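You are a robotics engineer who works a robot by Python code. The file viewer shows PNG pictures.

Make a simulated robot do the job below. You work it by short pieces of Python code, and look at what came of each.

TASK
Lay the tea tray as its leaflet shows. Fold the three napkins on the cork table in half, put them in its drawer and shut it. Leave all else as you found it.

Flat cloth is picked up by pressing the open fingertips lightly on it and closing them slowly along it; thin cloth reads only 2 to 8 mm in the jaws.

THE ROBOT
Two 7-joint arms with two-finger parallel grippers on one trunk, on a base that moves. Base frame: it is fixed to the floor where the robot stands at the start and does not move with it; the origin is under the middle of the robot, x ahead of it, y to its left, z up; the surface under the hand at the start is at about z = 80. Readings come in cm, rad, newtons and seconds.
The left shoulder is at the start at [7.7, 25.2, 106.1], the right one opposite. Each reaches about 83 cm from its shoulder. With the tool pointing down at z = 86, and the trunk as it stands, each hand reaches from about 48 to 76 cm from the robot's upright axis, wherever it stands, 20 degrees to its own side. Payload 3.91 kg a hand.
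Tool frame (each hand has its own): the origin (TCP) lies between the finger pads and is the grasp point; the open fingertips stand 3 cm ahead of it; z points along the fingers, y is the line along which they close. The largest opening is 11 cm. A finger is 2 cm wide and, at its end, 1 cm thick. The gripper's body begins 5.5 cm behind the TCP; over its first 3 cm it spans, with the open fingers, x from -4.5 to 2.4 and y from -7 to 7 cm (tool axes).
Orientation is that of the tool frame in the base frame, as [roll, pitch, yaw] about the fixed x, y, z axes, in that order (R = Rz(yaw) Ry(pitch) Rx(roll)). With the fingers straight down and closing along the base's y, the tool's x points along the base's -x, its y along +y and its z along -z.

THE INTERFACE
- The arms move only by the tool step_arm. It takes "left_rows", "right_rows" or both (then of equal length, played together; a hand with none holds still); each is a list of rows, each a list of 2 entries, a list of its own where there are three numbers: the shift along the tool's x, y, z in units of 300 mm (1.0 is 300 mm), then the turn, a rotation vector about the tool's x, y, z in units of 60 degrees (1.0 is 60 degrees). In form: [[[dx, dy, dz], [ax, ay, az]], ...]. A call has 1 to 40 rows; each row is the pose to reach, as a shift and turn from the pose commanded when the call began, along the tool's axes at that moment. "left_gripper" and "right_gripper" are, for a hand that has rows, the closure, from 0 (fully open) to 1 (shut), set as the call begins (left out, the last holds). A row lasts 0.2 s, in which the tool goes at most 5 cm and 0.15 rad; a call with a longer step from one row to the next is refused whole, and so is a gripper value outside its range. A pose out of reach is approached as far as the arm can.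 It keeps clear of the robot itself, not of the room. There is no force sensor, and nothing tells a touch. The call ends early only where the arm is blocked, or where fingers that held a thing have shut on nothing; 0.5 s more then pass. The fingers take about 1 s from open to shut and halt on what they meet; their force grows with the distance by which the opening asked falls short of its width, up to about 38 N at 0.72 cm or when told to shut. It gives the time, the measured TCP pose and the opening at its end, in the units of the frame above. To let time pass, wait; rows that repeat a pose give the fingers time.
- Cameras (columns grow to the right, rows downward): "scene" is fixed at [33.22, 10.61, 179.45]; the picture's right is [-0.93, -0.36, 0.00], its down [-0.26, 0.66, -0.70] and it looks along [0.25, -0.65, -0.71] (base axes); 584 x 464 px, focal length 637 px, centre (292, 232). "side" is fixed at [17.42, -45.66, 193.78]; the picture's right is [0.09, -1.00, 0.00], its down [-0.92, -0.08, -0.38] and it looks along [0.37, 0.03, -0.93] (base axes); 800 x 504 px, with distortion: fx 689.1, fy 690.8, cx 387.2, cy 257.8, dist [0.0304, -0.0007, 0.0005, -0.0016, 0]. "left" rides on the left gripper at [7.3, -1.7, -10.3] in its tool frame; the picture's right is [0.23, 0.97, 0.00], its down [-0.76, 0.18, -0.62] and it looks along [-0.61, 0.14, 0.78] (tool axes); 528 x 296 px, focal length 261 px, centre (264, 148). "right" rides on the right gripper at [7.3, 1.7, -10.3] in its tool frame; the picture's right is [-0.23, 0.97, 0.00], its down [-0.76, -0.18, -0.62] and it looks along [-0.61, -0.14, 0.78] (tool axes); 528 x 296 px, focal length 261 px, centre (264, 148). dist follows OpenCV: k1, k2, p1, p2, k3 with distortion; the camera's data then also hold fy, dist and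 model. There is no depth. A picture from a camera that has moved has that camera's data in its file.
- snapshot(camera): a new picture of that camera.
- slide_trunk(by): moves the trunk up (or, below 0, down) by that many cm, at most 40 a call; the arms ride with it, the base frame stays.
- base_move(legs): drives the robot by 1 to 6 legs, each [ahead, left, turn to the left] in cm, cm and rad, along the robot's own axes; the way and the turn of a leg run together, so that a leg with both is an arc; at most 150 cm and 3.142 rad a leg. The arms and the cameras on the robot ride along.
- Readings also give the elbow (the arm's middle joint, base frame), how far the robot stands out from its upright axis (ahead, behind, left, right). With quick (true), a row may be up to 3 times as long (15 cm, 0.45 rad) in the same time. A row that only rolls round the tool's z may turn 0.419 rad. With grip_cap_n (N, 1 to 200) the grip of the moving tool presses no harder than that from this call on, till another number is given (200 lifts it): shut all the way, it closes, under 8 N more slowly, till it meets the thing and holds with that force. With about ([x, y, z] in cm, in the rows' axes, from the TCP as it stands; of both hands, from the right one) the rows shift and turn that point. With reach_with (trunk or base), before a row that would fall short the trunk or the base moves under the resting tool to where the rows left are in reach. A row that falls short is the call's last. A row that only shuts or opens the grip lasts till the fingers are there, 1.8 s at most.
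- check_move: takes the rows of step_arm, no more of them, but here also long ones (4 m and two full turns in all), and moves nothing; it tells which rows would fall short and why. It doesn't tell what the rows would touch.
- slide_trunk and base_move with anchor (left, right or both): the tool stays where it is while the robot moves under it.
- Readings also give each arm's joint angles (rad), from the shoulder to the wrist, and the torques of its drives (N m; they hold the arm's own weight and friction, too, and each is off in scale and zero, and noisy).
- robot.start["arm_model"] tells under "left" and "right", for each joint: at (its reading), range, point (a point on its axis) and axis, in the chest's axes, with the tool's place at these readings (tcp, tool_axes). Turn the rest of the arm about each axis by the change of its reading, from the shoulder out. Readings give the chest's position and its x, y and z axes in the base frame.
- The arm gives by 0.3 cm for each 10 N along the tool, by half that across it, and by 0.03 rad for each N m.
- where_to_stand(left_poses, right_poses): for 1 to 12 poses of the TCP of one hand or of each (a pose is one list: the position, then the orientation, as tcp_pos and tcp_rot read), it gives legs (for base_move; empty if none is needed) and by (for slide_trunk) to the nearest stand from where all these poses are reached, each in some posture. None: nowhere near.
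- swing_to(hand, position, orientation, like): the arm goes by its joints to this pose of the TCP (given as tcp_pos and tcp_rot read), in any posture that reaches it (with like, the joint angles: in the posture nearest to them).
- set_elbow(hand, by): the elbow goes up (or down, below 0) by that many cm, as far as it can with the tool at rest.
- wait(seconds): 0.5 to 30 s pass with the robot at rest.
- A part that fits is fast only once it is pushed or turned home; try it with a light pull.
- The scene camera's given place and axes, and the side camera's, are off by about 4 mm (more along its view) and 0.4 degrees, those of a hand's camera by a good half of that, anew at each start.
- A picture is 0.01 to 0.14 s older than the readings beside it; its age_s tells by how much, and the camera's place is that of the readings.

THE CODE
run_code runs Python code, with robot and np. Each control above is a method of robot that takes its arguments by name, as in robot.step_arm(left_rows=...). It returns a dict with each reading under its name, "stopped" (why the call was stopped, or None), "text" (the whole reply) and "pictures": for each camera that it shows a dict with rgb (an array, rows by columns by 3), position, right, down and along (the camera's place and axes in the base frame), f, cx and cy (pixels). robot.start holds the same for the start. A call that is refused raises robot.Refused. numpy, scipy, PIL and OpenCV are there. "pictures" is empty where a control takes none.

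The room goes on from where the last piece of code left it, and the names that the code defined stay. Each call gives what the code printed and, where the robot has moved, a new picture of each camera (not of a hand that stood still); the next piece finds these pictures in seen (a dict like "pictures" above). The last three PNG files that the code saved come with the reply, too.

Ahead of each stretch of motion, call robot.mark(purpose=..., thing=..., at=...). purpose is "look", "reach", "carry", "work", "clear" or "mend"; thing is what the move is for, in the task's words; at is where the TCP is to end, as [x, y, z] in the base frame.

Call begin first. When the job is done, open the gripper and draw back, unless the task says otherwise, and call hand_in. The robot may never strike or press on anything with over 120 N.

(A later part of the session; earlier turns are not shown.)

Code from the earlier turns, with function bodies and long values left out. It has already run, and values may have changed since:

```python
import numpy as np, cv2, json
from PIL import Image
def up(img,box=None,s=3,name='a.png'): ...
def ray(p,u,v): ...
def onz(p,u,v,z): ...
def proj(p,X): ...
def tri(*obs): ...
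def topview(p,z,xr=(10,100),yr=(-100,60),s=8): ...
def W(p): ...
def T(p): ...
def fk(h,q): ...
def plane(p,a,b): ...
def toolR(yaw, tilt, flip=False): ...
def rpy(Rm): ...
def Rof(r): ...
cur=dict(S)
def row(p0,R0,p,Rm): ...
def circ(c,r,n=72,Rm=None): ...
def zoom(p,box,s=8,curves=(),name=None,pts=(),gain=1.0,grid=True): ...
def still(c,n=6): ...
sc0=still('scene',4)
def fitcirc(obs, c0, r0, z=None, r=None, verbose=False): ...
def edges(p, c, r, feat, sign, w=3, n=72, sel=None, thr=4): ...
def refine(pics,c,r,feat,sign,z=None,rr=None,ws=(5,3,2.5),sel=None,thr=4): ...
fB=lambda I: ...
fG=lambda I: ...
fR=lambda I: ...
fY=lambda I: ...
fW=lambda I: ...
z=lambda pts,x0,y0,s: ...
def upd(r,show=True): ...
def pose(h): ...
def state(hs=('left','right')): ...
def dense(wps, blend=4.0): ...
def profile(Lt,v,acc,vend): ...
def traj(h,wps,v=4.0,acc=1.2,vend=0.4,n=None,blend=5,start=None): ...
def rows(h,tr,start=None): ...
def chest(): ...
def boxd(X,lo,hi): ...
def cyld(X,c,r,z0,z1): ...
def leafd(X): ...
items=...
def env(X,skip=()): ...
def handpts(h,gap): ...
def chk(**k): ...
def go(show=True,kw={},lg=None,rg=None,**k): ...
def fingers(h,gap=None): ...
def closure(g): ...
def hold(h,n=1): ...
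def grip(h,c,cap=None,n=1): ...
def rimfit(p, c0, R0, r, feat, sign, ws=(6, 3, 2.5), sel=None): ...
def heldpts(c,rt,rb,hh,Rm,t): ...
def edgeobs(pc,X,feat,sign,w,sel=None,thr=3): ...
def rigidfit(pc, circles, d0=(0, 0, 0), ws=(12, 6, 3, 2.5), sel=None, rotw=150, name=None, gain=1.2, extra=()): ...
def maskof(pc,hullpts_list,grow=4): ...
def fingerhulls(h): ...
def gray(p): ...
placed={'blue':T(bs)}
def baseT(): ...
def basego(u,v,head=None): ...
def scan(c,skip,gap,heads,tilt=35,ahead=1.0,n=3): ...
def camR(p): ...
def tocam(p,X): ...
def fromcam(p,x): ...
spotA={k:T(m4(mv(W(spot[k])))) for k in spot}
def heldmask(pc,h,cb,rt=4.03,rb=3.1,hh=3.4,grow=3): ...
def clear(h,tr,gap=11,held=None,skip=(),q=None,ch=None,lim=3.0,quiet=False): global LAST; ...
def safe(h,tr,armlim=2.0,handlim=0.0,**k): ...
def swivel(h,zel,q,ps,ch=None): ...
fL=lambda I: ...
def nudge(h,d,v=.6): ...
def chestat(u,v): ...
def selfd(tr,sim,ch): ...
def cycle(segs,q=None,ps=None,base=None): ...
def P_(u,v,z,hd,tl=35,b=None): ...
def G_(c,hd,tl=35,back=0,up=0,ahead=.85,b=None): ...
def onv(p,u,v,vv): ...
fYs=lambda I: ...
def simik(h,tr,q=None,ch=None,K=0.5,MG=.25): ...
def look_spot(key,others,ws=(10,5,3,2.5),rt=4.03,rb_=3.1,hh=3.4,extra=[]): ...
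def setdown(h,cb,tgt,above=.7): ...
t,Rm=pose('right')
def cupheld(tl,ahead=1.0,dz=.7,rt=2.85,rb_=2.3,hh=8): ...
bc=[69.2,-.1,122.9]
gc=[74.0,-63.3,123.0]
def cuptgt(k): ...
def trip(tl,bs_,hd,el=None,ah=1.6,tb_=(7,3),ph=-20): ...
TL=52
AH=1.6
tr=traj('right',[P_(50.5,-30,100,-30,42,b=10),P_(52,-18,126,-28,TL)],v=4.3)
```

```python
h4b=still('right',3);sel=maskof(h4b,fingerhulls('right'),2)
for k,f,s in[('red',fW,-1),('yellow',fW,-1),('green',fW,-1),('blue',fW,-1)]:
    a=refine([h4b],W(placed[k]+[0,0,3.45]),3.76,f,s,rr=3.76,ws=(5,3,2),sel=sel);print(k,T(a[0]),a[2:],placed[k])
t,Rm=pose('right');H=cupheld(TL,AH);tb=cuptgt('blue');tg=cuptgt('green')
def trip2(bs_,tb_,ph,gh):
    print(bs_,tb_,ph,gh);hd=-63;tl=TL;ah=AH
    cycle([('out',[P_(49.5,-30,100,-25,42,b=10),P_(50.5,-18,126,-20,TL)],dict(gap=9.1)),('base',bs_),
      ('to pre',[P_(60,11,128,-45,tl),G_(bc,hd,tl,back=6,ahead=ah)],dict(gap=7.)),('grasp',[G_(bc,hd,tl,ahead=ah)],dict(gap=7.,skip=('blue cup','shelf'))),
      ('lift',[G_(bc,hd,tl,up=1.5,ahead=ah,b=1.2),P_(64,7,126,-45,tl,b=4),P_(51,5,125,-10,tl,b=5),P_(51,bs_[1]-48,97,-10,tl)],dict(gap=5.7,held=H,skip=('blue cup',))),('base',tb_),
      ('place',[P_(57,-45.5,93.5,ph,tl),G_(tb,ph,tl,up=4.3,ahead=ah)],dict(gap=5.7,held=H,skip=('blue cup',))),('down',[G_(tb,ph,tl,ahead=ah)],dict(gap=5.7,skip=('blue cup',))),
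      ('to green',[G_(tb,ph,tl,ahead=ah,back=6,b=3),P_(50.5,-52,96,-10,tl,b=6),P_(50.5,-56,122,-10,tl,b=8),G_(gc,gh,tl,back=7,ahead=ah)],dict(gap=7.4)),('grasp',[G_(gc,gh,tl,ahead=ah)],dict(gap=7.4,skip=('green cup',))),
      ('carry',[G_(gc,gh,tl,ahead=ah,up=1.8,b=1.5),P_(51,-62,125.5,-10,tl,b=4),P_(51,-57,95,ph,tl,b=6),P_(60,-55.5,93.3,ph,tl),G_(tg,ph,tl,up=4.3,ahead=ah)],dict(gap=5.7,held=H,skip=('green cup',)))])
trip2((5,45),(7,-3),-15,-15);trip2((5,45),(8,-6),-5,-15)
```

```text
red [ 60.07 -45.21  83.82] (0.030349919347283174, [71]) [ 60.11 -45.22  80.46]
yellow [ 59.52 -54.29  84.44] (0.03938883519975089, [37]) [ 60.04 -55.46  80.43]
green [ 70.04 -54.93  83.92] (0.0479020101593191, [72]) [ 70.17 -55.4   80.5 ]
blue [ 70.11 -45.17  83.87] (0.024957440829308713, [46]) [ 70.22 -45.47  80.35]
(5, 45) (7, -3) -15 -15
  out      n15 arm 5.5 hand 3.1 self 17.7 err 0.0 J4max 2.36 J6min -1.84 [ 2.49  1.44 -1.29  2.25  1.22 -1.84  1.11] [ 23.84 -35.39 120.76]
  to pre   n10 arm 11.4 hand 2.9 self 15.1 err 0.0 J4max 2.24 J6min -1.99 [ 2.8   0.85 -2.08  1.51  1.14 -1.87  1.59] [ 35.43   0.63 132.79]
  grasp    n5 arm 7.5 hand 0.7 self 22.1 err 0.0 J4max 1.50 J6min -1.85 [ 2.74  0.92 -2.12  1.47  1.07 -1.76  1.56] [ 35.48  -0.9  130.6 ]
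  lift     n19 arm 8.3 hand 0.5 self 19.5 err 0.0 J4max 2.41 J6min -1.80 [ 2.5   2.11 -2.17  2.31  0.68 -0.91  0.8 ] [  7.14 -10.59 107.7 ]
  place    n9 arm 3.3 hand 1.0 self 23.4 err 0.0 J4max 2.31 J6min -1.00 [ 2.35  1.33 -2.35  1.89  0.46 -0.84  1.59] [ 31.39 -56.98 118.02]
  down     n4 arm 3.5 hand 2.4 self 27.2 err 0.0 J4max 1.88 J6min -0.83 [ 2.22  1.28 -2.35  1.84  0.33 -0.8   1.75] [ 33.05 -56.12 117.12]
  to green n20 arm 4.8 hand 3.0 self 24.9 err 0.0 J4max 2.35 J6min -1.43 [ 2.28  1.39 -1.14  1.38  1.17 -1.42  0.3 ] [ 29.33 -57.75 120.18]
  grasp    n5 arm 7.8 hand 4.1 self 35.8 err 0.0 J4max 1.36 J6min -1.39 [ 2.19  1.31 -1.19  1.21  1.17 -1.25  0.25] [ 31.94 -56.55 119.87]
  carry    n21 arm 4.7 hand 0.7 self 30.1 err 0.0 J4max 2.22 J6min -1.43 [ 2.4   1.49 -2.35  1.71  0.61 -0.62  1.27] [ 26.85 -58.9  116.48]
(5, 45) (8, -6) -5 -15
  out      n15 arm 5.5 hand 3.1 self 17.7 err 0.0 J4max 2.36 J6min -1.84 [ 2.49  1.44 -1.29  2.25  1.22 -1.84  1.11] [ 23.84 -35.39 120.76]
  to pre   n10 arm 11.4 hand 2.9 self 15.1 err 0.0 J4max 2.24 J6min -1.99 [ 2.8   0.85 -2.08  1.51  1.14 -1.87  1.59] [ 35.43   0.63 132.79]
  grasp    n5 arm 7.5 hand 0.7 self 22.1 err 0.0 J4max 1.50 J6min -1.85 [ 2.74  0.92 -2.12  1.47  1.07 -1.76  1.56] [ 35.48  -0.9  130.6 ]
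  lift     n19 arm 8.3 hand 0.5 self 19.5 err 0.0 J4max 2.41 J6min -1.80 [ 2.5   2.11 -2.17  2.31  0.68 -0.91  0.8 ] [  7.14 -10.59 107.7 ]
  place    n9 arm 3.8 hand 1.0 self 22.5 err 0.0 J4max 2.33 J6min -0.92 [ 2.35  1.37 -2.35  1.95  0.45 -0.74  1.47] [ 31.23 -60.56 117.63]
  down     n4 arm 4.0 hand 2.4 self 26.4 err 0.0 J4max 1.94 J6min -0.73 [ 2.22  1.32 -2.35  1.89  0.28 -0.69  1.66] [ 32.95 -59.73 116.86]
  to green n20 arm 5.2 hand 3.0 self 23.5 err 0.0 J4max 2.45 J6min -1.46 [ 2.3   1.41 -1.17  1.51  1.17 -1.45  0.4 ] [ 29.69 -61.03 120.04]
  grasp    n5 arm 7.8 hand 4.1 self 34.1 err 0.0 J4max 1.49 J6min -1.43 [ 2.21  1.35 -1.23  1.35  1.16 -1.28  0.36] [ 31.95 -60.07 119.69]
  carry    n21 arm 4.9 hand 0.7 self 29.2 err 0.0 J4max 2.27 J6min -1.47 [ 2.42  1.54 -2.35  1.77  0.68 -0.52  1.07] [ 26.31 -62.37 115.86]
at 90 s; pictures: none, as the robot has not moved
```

```python
tr=traj('right',[P_(49.5,-30,100,-25,42,b=10),P_(50.5,-18,126,-20,TL)],v=4.3);safe('right',tr,gap=9.1,handlim=1.5,armlim=3)
go(right=tr,rg=closure(7.1),show=False);basego(5,45)
tr=traj('right',[P_(60,11,128,-45,TL),G_(bc,-63,TL,back=6.5,ahead=AH)],v=4);safe('right',tr,gap=7.1,handlim=1.5,armlim=3)
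go(right=tr)
hF=still('right',3)
zoom(hF,(0,0,528,296),2.5,[circ(W([*bc[:2],123.55]),2.8),circ(W([*bc[:2],115.6]),2.3),np.linspace(W([60,-4.4,115.7]),W([74.7,-4.4,142.4]),60),np.linspace(W([60,-4.4,115.7]),W([79.4,-4.4,115.7]),40)],name='a.png');
```

```text
right 15 rows; arm 5.5 hand 3.1; {} q_end [ 2.49  1.44 -1.29  2.25  1.22 -1.84  1.11] elbT [ 23.84 -35.4  120.76] err 0.0
   right joints allow a turn about the tool's z of : [1.92, -4.014]
right miss [-0.07 -0.06  0.01] 0.007 rad
left T [33.93 95.22 95.06] tilt 10.3 yaw(y-axis) 15.2 gap 10.99 q [ 1.77  1.64 -1.46  2.21  1.41 -1.34  0.69] elbowT [  1.38 103.64 116.8 ]
right T [ 52.19   7.06 125.96] tilt 52.0 yaw(y-axis) -19.7 gap 7.15 q [ 2.44  1.44 -1.24  2.26  1.22 -1.84  1.1 ] elbowT [ 25.45 -10.47 120.61]
baseT [ 4.86 44.74] headT 9.2 chestT [  8.48  45.46 117.42] bow 23.8 [-42.7, 8.7] [45.0, 28.0, 65.0, 65.0] t 95.9
right 10 rows; arm 11.9 hand 3.4; {} q_end [ 2.8   0.85 -2.08  1.51  1.15 -1.88  1.6 ] elbT [ 35.39   0.8  133.06] err 0.0
   right joints allow a turn about the tool's z of : [1.396, -4.538]
right miss [ 0.01 -0.12  0.04] 0.005 rad
right T [ 66.31   5.46 127.93] tilt 52.1 yaw(y-axis) -62.8 gap 7.15 q [ 2.61  0.9  -1.78  1.51  0.97 -2.    1.51] elbowT [ 37.08   0.06 129.5 ]
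baseT [ 4.86 44.77] headT 9.2 chestT [  8.47  45.42 117.43] bow 23.8 [-42.7, 8.7] [59.0, 28.0, 65.0, 57.0] t 98.7
at 99 s; pictures: scene, right, left, side, a.png
```

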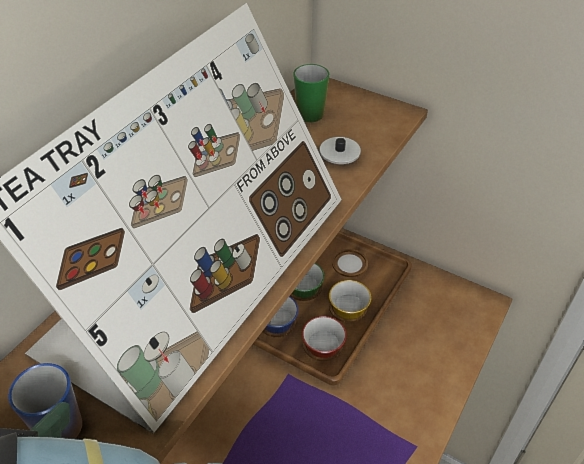

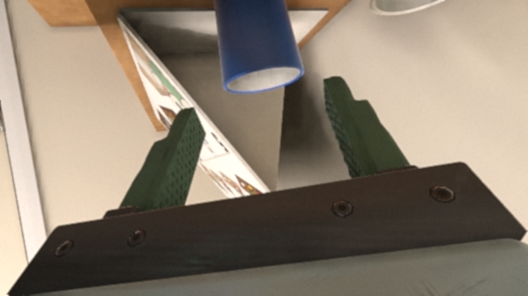

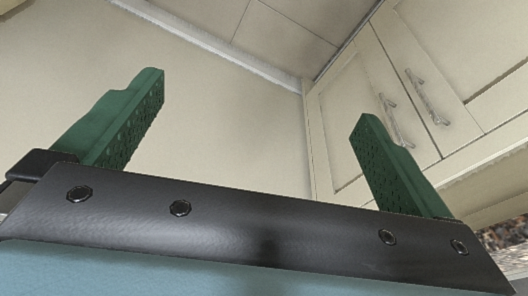

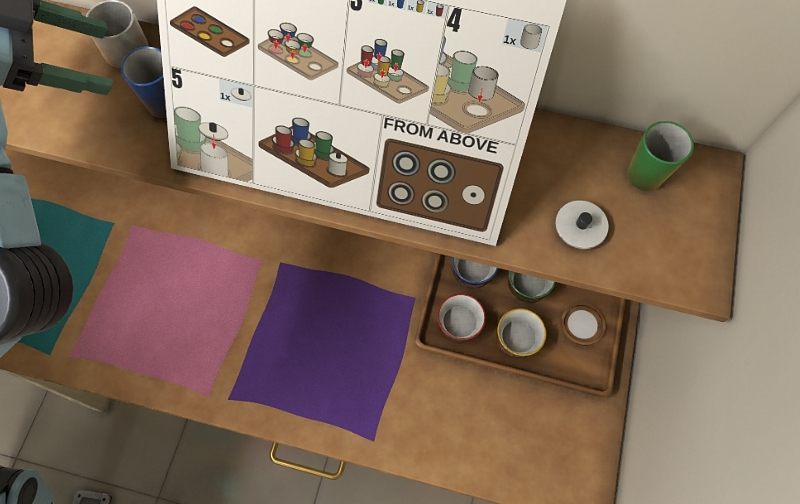

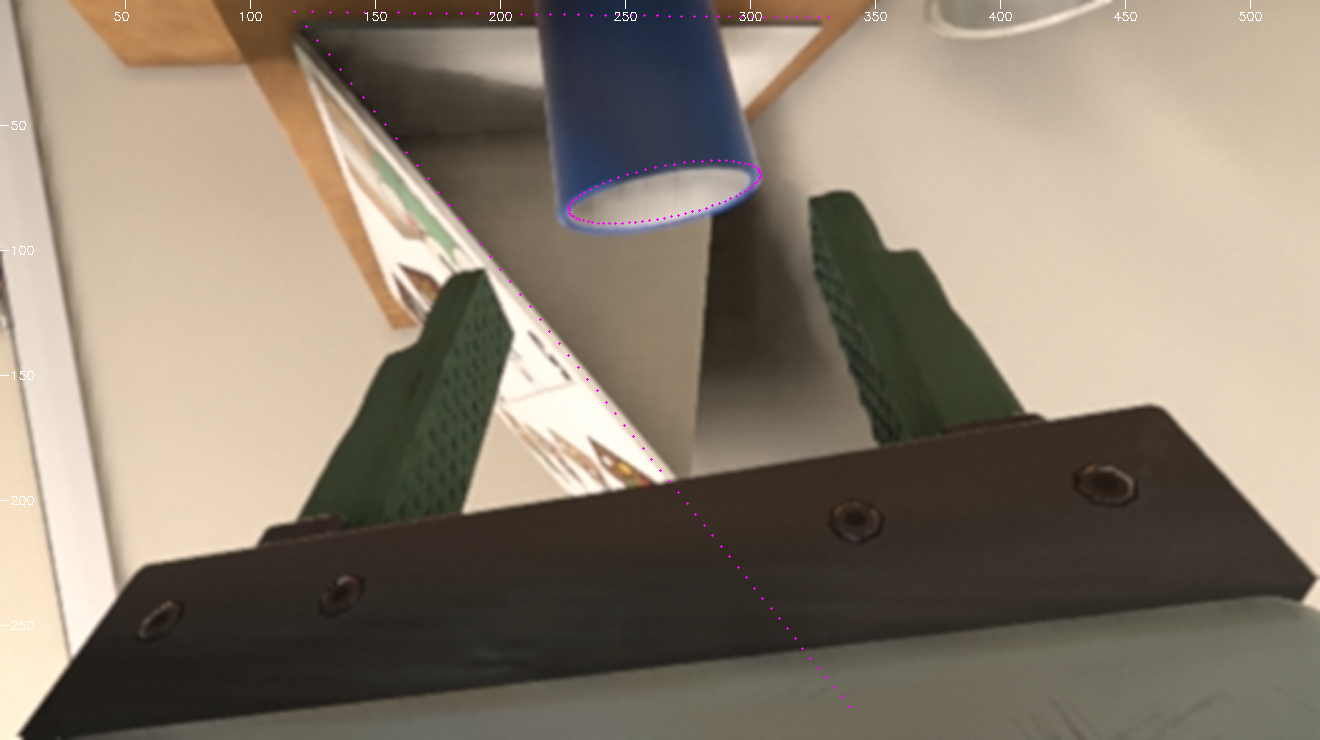

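```python
sel=maskof(hF,fingerhulls('right'),2)
a=refine([hF],W([*bc[:2],123.7]),2.56,fW,-1,rr=2.56,ws=(6,3,2),sel=sel);print('W',T(a[0]),a[2:])
b=refine([hF],a[0],2.56,fB,1,rr=2.6,ws=(3,2),sel=sel);print('B',T(b[0]),b[2:])
scB=still('scene',3);sdB=still('side',3)
print('leaflet foot',T(tri((hF,117.5,13),(sc0,153.5,433))[0]),T(onz(hF,117.5,13,115.9)),T(onz(hF,329,10,115.9)))
zoom(hF,(200,0,330,110),9,[circ(a[0],2.56),circ(a[0]-[0,0,.1],2.85)]+[circ(a[0]-[0,0,k],2.85-.55*k/8) for k in(3,6)],name='a.png')
zoom(sdB,(0,0,200,150),6,pts=fingers('right'),name='b.png');
```

```text
W [ 68.65   0.79 123.96] (0.02260314336549815, [72])
B [ 68.92   0.14 123.75] (0.01859607890811893, [72])
leaflet foot [ 59.94  -4.26 116.47] [ 59.79  -5.21 115.9 ] [ 79.17  -4.56 115.9 ]
at 99 s; pictures: a.png, b.png
```

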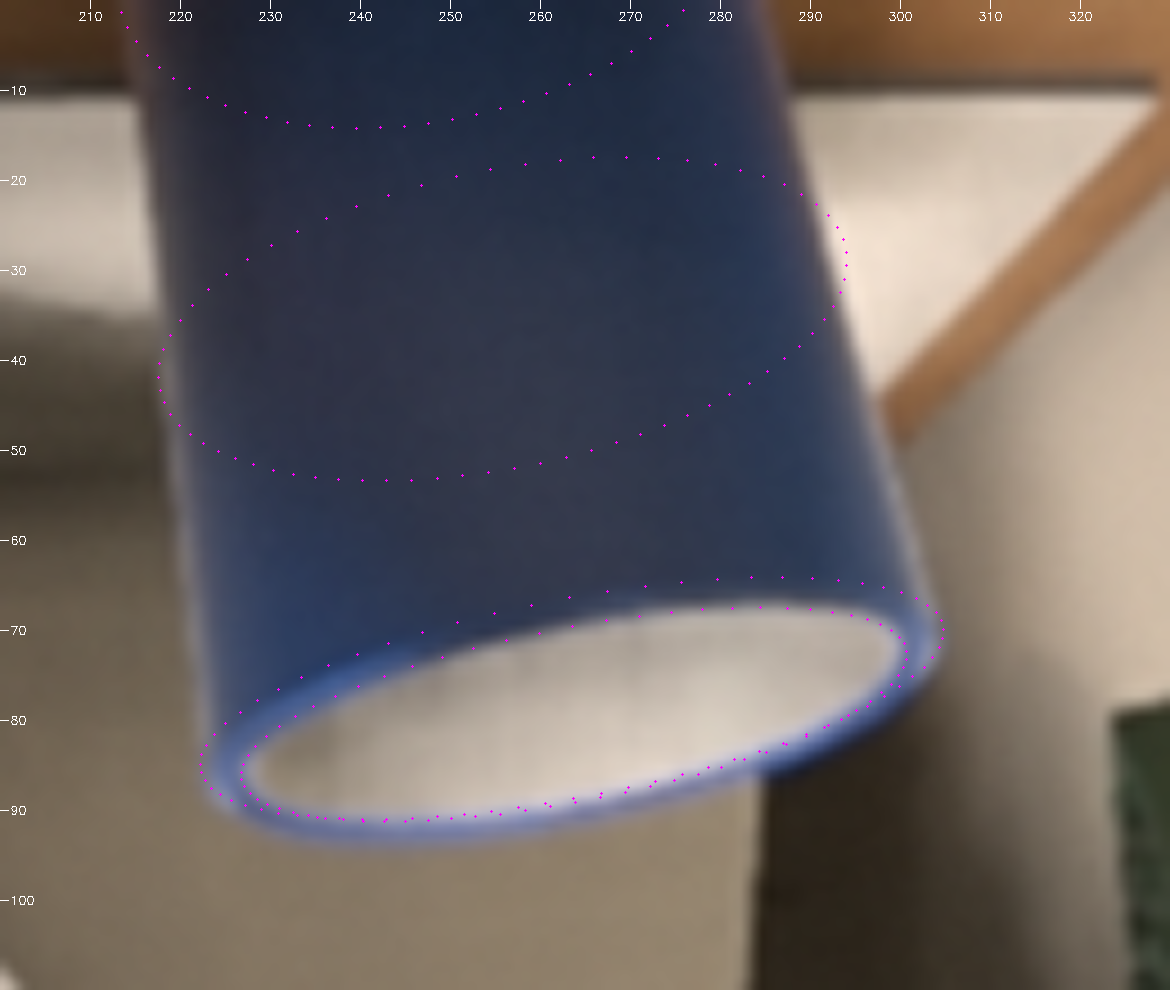

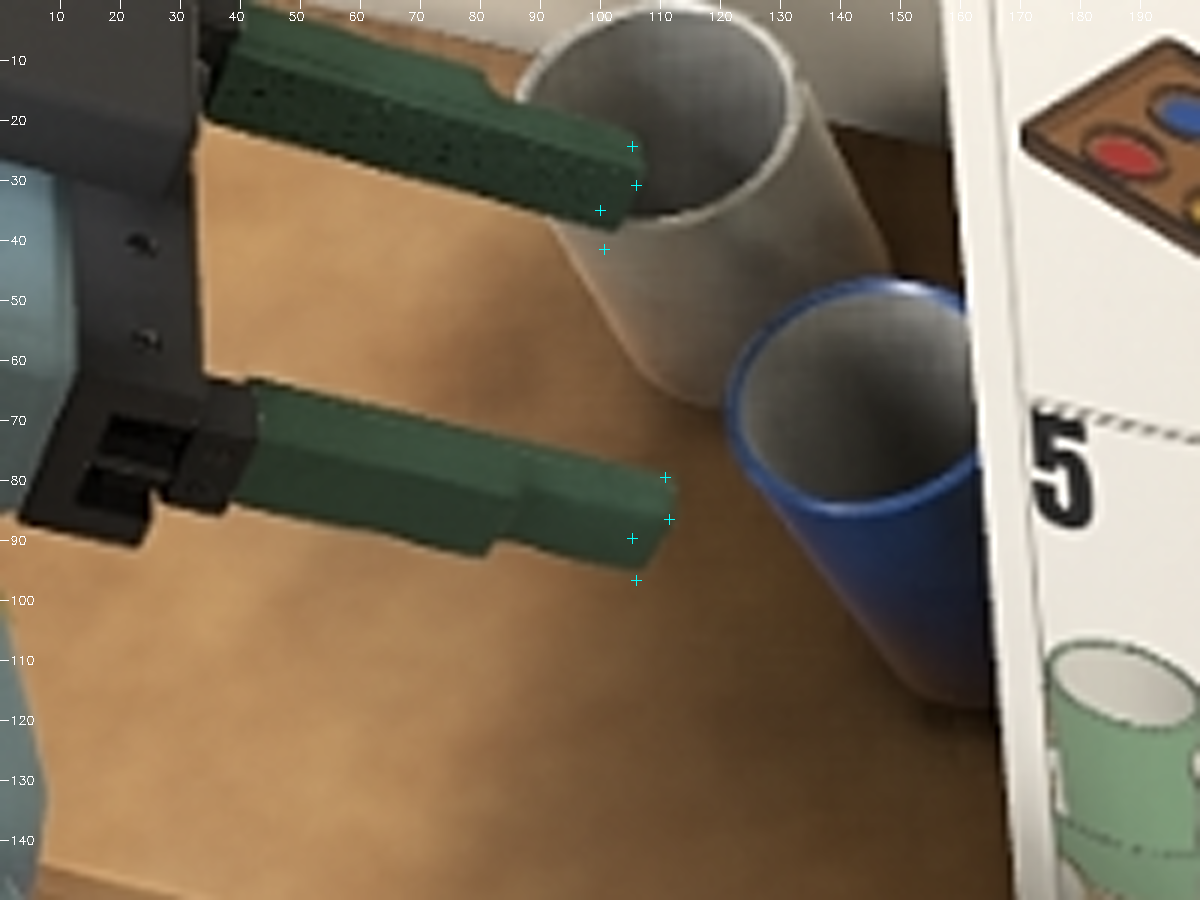

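```python
Rg=toolR(-63,TL);c0=W([68.95,.15,123.75]);g=c0-[0,0,.7]-Rg@np.array([0,-.18,AH])
items['blue cup']=(T(c0)[:2],2.88,115.6,123.8)
tr=traj('right',[(g-Rg[:,2]*3.5,Rg),(g,Rg)],v=2.0);safe('right',tr,gap=7.1,handlim=.3)
go(right=tr)
hG0=still('right',2);sel=maskof(hG0,fingerhulls('right'),2)
b=refine([hG0],c0,2.6,fB,1,rr=2.6,ws=(6,3,2),sel=sel);t,Rm=pose('right');print('B',T(b[0]),b[2:],Rm.T@(b[0]-t))
if abs((Rm.T@(b[0]-t))[1])<.6: grip('right',1.0,cap=15)
hG=still('right',3);t,Rm=pose('right')
zoom(hG,(170,0,360,160),6,[circ(b[0],2.6),circ(b[0]-[0,0,8],2.3)],name='a.png',gain=1.2)
zoom(still('side',3),(60,20,220,150),7,name='b.png');
```

```text
right 5 rows; arm 5.4 hand 0.5; {'leaflet': (1.0, 4, 'finger'), 'blue cup': (0.5, 4, 'finger'), 'pot': (2.3, 4, 'finger')} q_end [ 2.69  0.93 -2.04  1.47  1.04 -1.8   1.55] elbT [ 35.84  -1.03 129.87] err 0.0
   right joints allow a turn about the tool's z of : [1.571, -4.538]
right miss [ 0.01 -0.02 -0.08] 0.006 rad
right T [ 68.55   1.33 123.96] tilt 51.9 yaw(y-axis) -63.2 gap 7.15 q [ 2.56  0.96 -1.83  1.48  0.93 -1.87  1.5 ] elbowT [ 36.73  -1.42 127.48]
baseT [ 4.86 44.77] headT 9.2 chestT [  8.49  45.42 117.42] bow 23.8 [-42.7, 8.7] [61.0, 28.0, 65.0, 58.0] t 100.1
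B [ 68.92  -0.19 123.73] (0.01452084834931845, [64]) [-0.76 -0.36  1.34]
gap 5.62 None
at 101 s; pictures: scene, right, side, a.png, b.png
```

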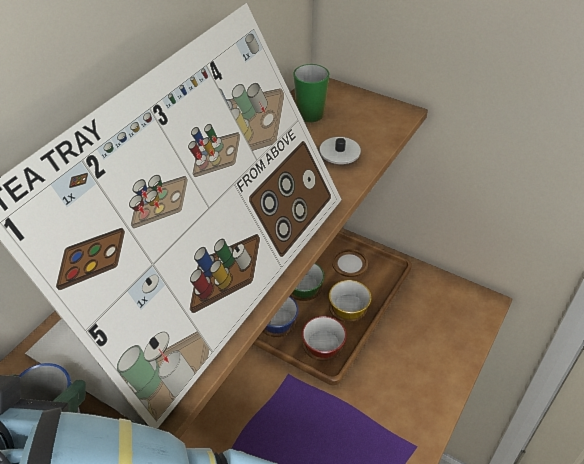

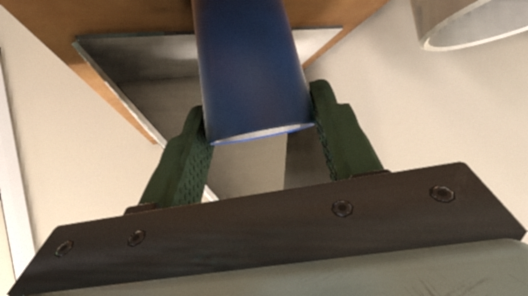

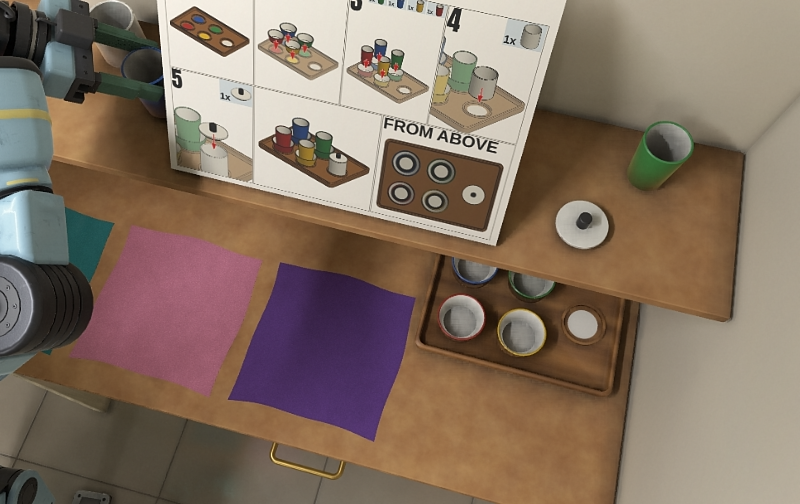

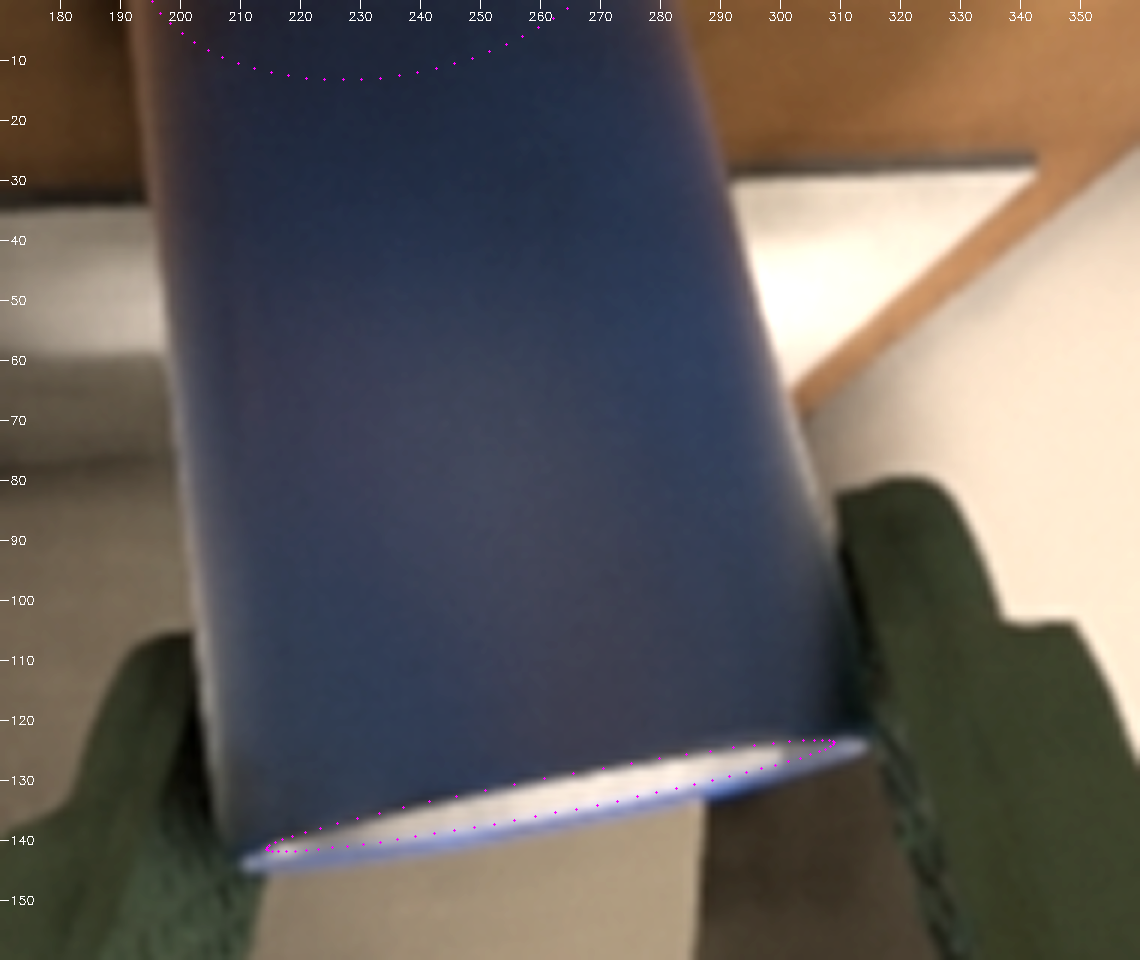

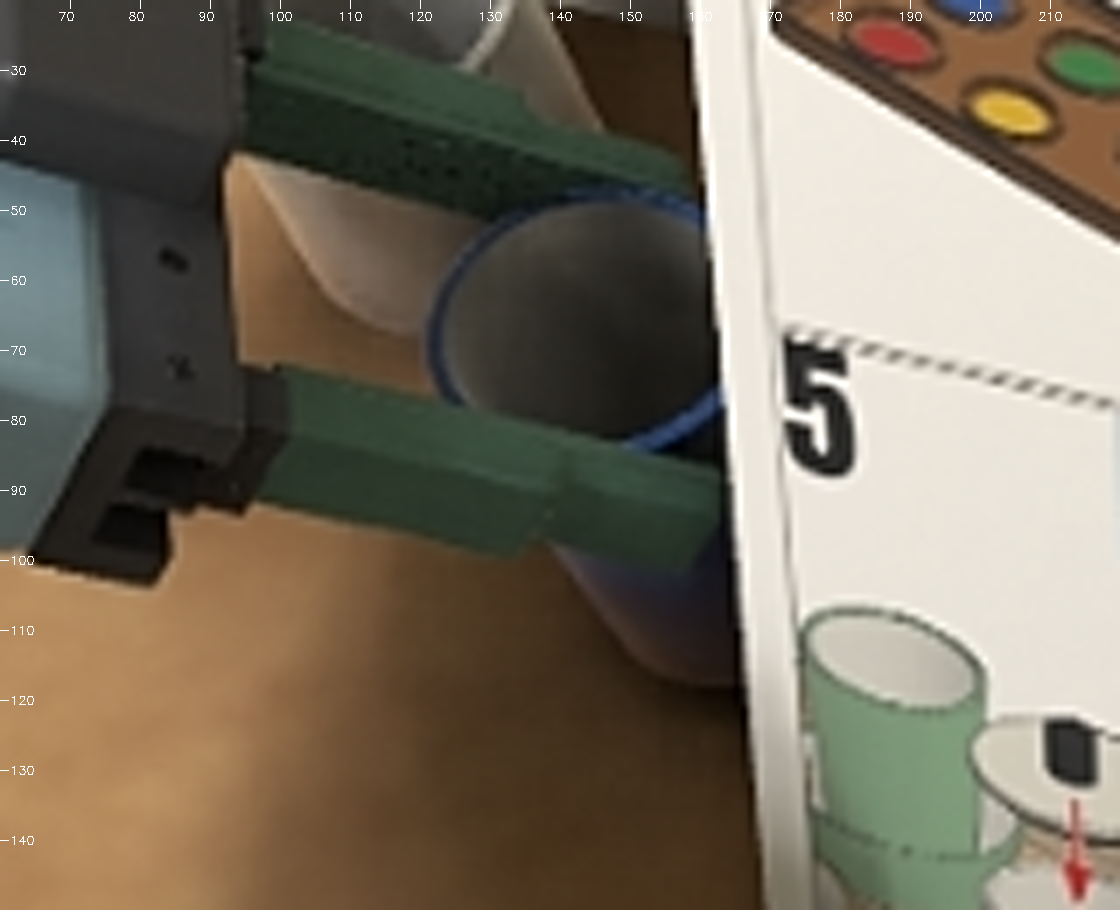

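```python
b1=refine([hF],c0,2.6,fB,1,rr=2.6,ws=(6,3,2));b2=b
u1=proj(hF,b1[0])[0];u2=proj(hG0,b2[0])[0];print(u1,u2)
X,e=tri((hF,*u1),(hG0,*u2));print(T(X),e)
j=refine([hF,hG0],c0,2.6,fB,1,ws=(4,3,2));print(T(j[0]),j[1:])
print(tocam(hG0,X),tocam(hG0,j[0]),tocam(hG0,b2[0]))
a=zoom(hG0,(200,110,330,160),9,[circ(j[0],j[1]),circ(j[0],2.92)],gain=1.2);b_=zoom(hG,(200,110,330,160),9,gain=1.2);c_=zoom(hF,(200,55,330,105),9,[circ(j[0],j[1]),circ(j[0],2.92)],gain=1.2)
Image.fromarray(np.vstack([c_,a,b_])).save('a.png')
```

```text
[263.87  80.4 ] [261.88 133.24]
[ 68.83   0.24 123.77] [0.05, 0.05]
[ 68.94   0.08 123.74] (np.float64(2.6007071953378653), 0.021136733696833013, [72, 64])
[-0.06 -0.78 13.9 ] [-0.02 -0.82 14.08] [-0.12 -0.81 14.33]
at 101 s; pictures: a.png
```

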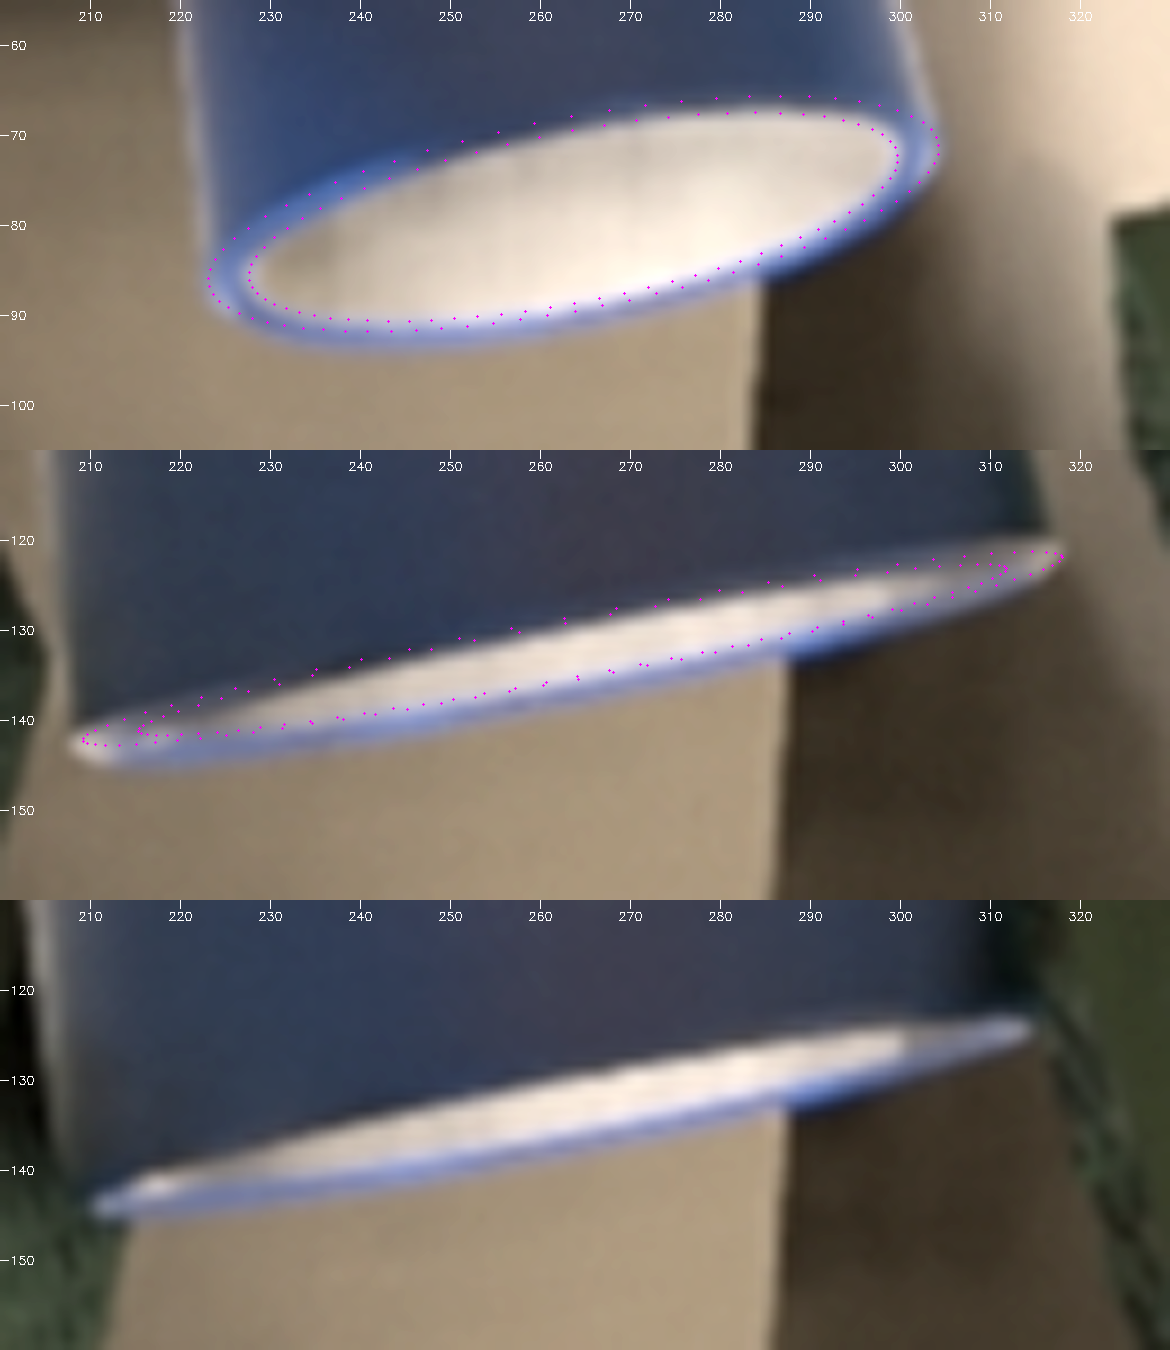

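```python
objc=np.array([-.03,-.82,14.03]);t,Rm=pose('right');cb=fromcam(hG,objc);offg=Rm.T@(cb-t);print(offg);hp=heldpts(cb+[0,0,.15],2.95,2.35,8,Rm,t);del items['blue cup']
tr=traj('right',[(t+W([-.3,.6,1.8]),Rg,1.2),P_(63,7,126.3,-45,TL,b=4),P_(50.5,5,125,-10,TL,b=5),P_(50.5,-1,97,-10,TL)],v=3.8)
safe('right',tr,gap=5.7,held=hp,handlim=.3,armlim=3)
robot.mark(purpose='carry',thing='blue cup',at=list(G_(cuptgt('blue'),-12,TL,ahead=AH)[0]))
go(right=tr);basego(6.5,-1)
```

```text
[-0.59 -0.22  1.13]
right 19 rows; arm 8.5 hand 0.8; {'shelf': (0.8, 0, 'held'), 'leaflet': (1.7, 0, 'finger')} q_end [ 2.49  2.1  -2.2   2.37  0.62 -0.95  0.88] elbT [  7.45 -10.7  108.04] err 0.0
   right joints allow a turn about the tool's z of : [2.443, -6.109]
right miss [-0.08  0.05  0.09] 0.006 rad
right T [50.42 -0.95 97.09] tilt 51.7 yaw(y-axis) -9.9 gap 5.59 q [ 2.29  2.04 -2.08  2.37  0.59 -0.89  0.99] elbowT [  7.91 -11.56 111.41]
baseT [ 4.87 44.76] headT 9.2 chestT [  8.47  45.41 117.46] bow 23.8 [-42.7, 8.7] [42.0, 28.0, 65.0, 63.0] t 105.5
left T [35.31 50.06 95.06] tilt 10.3 yaw(y-axis) 15.6 gap 10.99 q [ 1.83  1.64 -1.52  2.21  1.41 -1.34  0.69] elbowT [  2.73  58.22 116.7 ]
right T [ 52.6  -45.96  97.09] tilt 51.7 yaw(y-axis) -9.5 gap 5.59 q [ 2.29  2.04 -2.08  2.37  0.59 -0.89  0.99] elbowT [ 10.24 -56.9  111.4 ]
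baseT [ 6.2  -0.46] headT 9.9 chestT [ 10.26   0.05 117.46] bow 23.8 [-42.7, 8.7] [42.0, 28.0, 65.0, 63.0] t 110.1
at 110 s; pictures: scene, right, left, side
```

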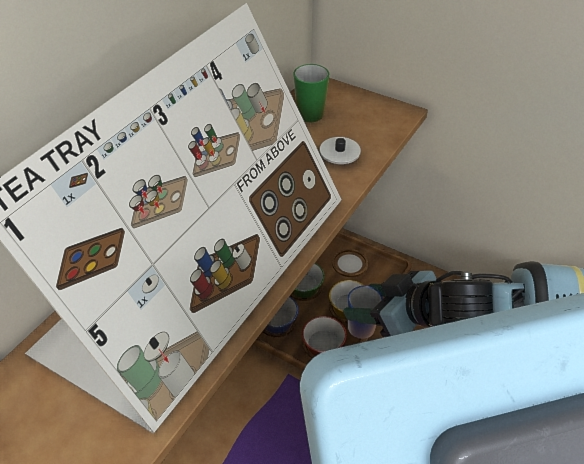

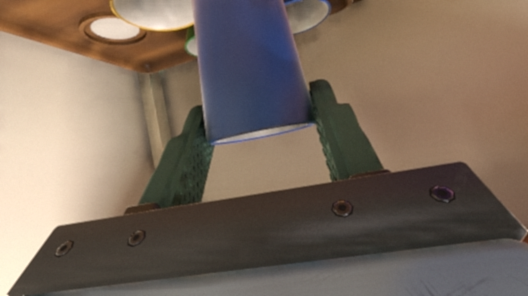

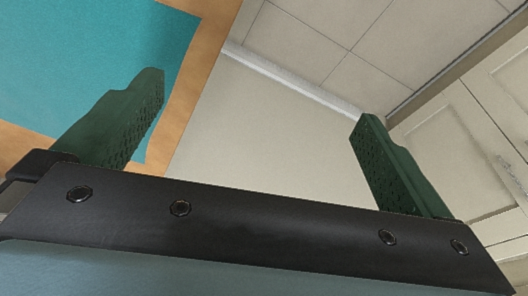

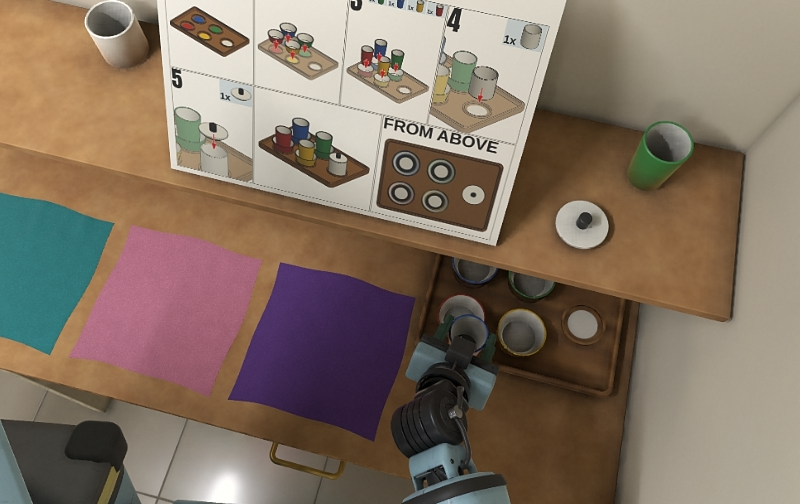

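```python
hI=still('right',3)
Image.fromarray(np.hstack([zoom(hG,(180,0,330,155),5,gain=1.2),zoom(hI,(180,0,330,155),5,gain=1.2)])).save('a.png')
def worst(h,tr,**k):
    d=simik.__defaults__;out=[]
    for K,MG in[(.7,.215),(.3,.5),(.15,.8)]:
        simik.__defaults__=(None,None,K,MG);s=clear(h,tr,quiet=True,**k);out.append(LAST['arm']);print('   ',K,MG,'arm %.1f'%LAST['arm'],s[-1][0],T(s[-1][1]))
    simik.__defaults__=d;return min(out)
Rp=toolR(-10,TL);g=W(placed['blue']+[0,0,.35+7.85])-Rp@offg
tr=traj('right',[(g+W([-10,0,4.6]),Rp,5),(g+[0,0,4.3],Rp)],v=3.2)
worst('right',tr,gap=5.7,held=hp);clear('right',tr,gap=5.7,held=hp,lim=5);chk(right=tr)
```

```text
0.7 0.215 arm 3.9 [ 2.36  1.42 -2.35  1.84  0.49 -0.69  1.42] [ 29.18 -55.32 117.29]
    0.3 0.5 arm 4.2 [ 2.11  1.44 -2.07  1.84  0.51 -0.71  1.36] [ 28.71 -55.51 116.08]
    0.15 0.8 arm 4.3 [ 1.87  1.46 -1.81  1.84  0.52 -0.73  1.32] [ 28.38 -55.61 115.2 ]
right 9 rows; arm 3.9 hand 1.0; {'leaflet': (3.9, 8, 'forearm'), 'trayrim': (4.0, 6, 'held'), 't blue bowl': (1.0, 8, 'held'), 't green bowl': (3.7, 8, 'held'), 't yellow bowl': (3.9, 3, 'held'), 't red bowl': (1.1, 5, 'held')} q_end [ 2.36  1.42 -2.35  1.84  0.49 -0.69  1.42] elbT [ 29.18 -55.32 117.29] err 0.0
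check: every row is in reach
at 110 s; pictures: scene, side, a.png
```

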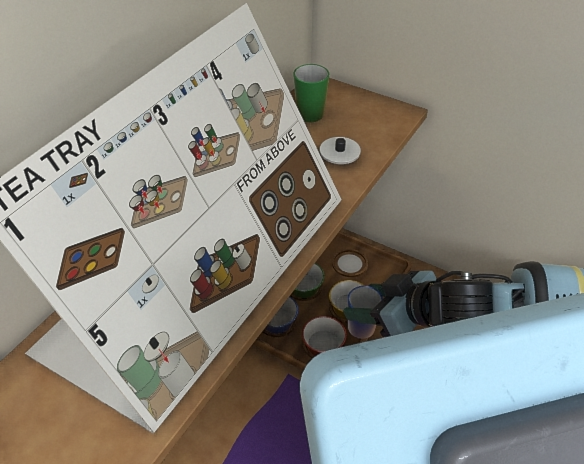

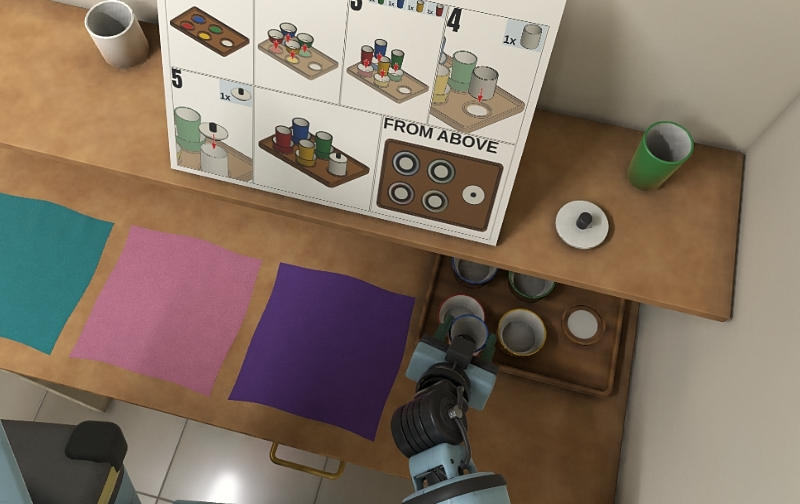

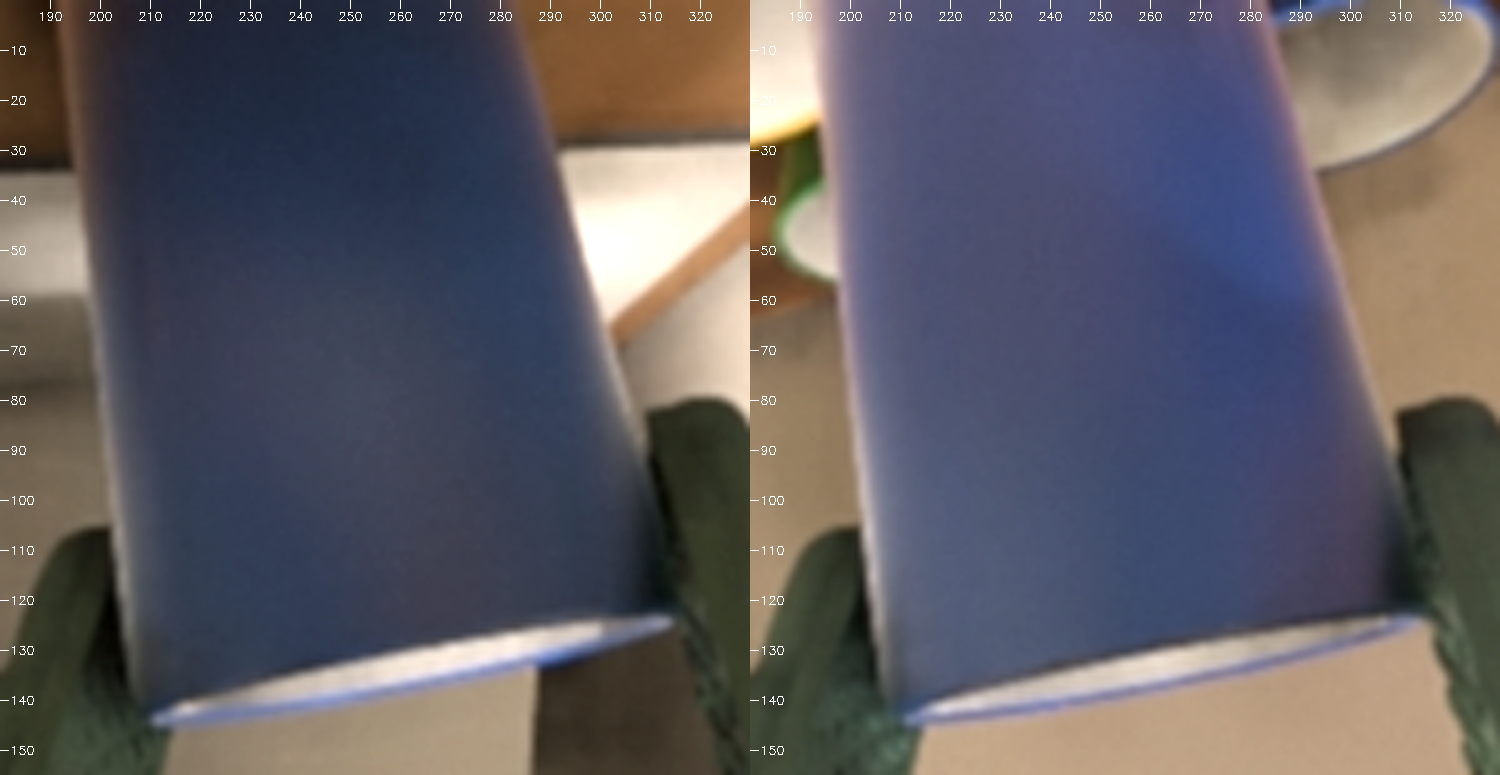

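```python
tr=traj('right',[(g+W([-8.5,2.2,4.8]),Rp)],v=3.2);safe('right',tr,gap=5.7,held=hp,handlim=.8,armlim=3)
go(right=tr)
def cupmask(pc,cb,rt=2.95,rb_=2.35,hh=8): return maskof(pc,fingerhulls('right')+[np.vstack([circ(cb+[0,0,.15],rt),circ(cb-[0,0,hh*.8],rb_+.15)])],3)
rim={k:placed[k]+[0,0,3.45] for k in placed}
rim['blue']=np.array([70.2,-45.45,83.85]);rim['green']=np.array([70.2,-55.45,83.92])
hJ=still('right',3);cb=fromcam(hJ,objc)
cs=[(W(rim['blue']),3.76,fW,-1),(W(rim['green']),3.76,fW,-1),(W(spotA['white']),2.5,fW,-1)]
mJ=rigidfit(hJ,cs,sel=cupmask(hJ,cb),ws=(6,3,2.5),rotw=400,name='a.png');print(T(mJ(W(rim['blue']))),T(cb))
```

```text
right 6 rows; arm 7.7 hand 1.5; {'t blue bowl': (2.9, 5, 'held'), 't red bowl': (1.5, 5, 'held')} q_end [ 2.38  1.67 -2.33  2.17  0.4  -0.87  1.36] elbT [ 21.75 -57.37 114.34] err 0.0
   right joints allow a turn about the tool's z of : [1.571, -4.363]
right miss [ 0.05 -0.07  0.01] 0.004 rad
right T [ 60.57 -42.9   93.59] tilt 51.9 yaw(y-axis) -9.8 gap 5.59 q [ 2.21  1.66 -2.17  2.17  0.4  -0.86  1.38] elbowT [ 21.96 -57.4  114.89]
baseT [ 6.2  -0.48] headT 9.9 chestT [ 10.27  -0.02 117.45] bow 23.8 [-42.7, 8.7] [50.0, 28.0, 65.0, 65.0] t 111.7
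fit shiftT [-0.2   0.43 -0.47] rot deg [-0.83 -0.18  0.05] med px 0.15 [0, 63, 36]
[ 70.06 -45.15  83.58] [ 61.73 -43.24  93.37]
at 112 s; pictures: scene, right, side, a.png
```

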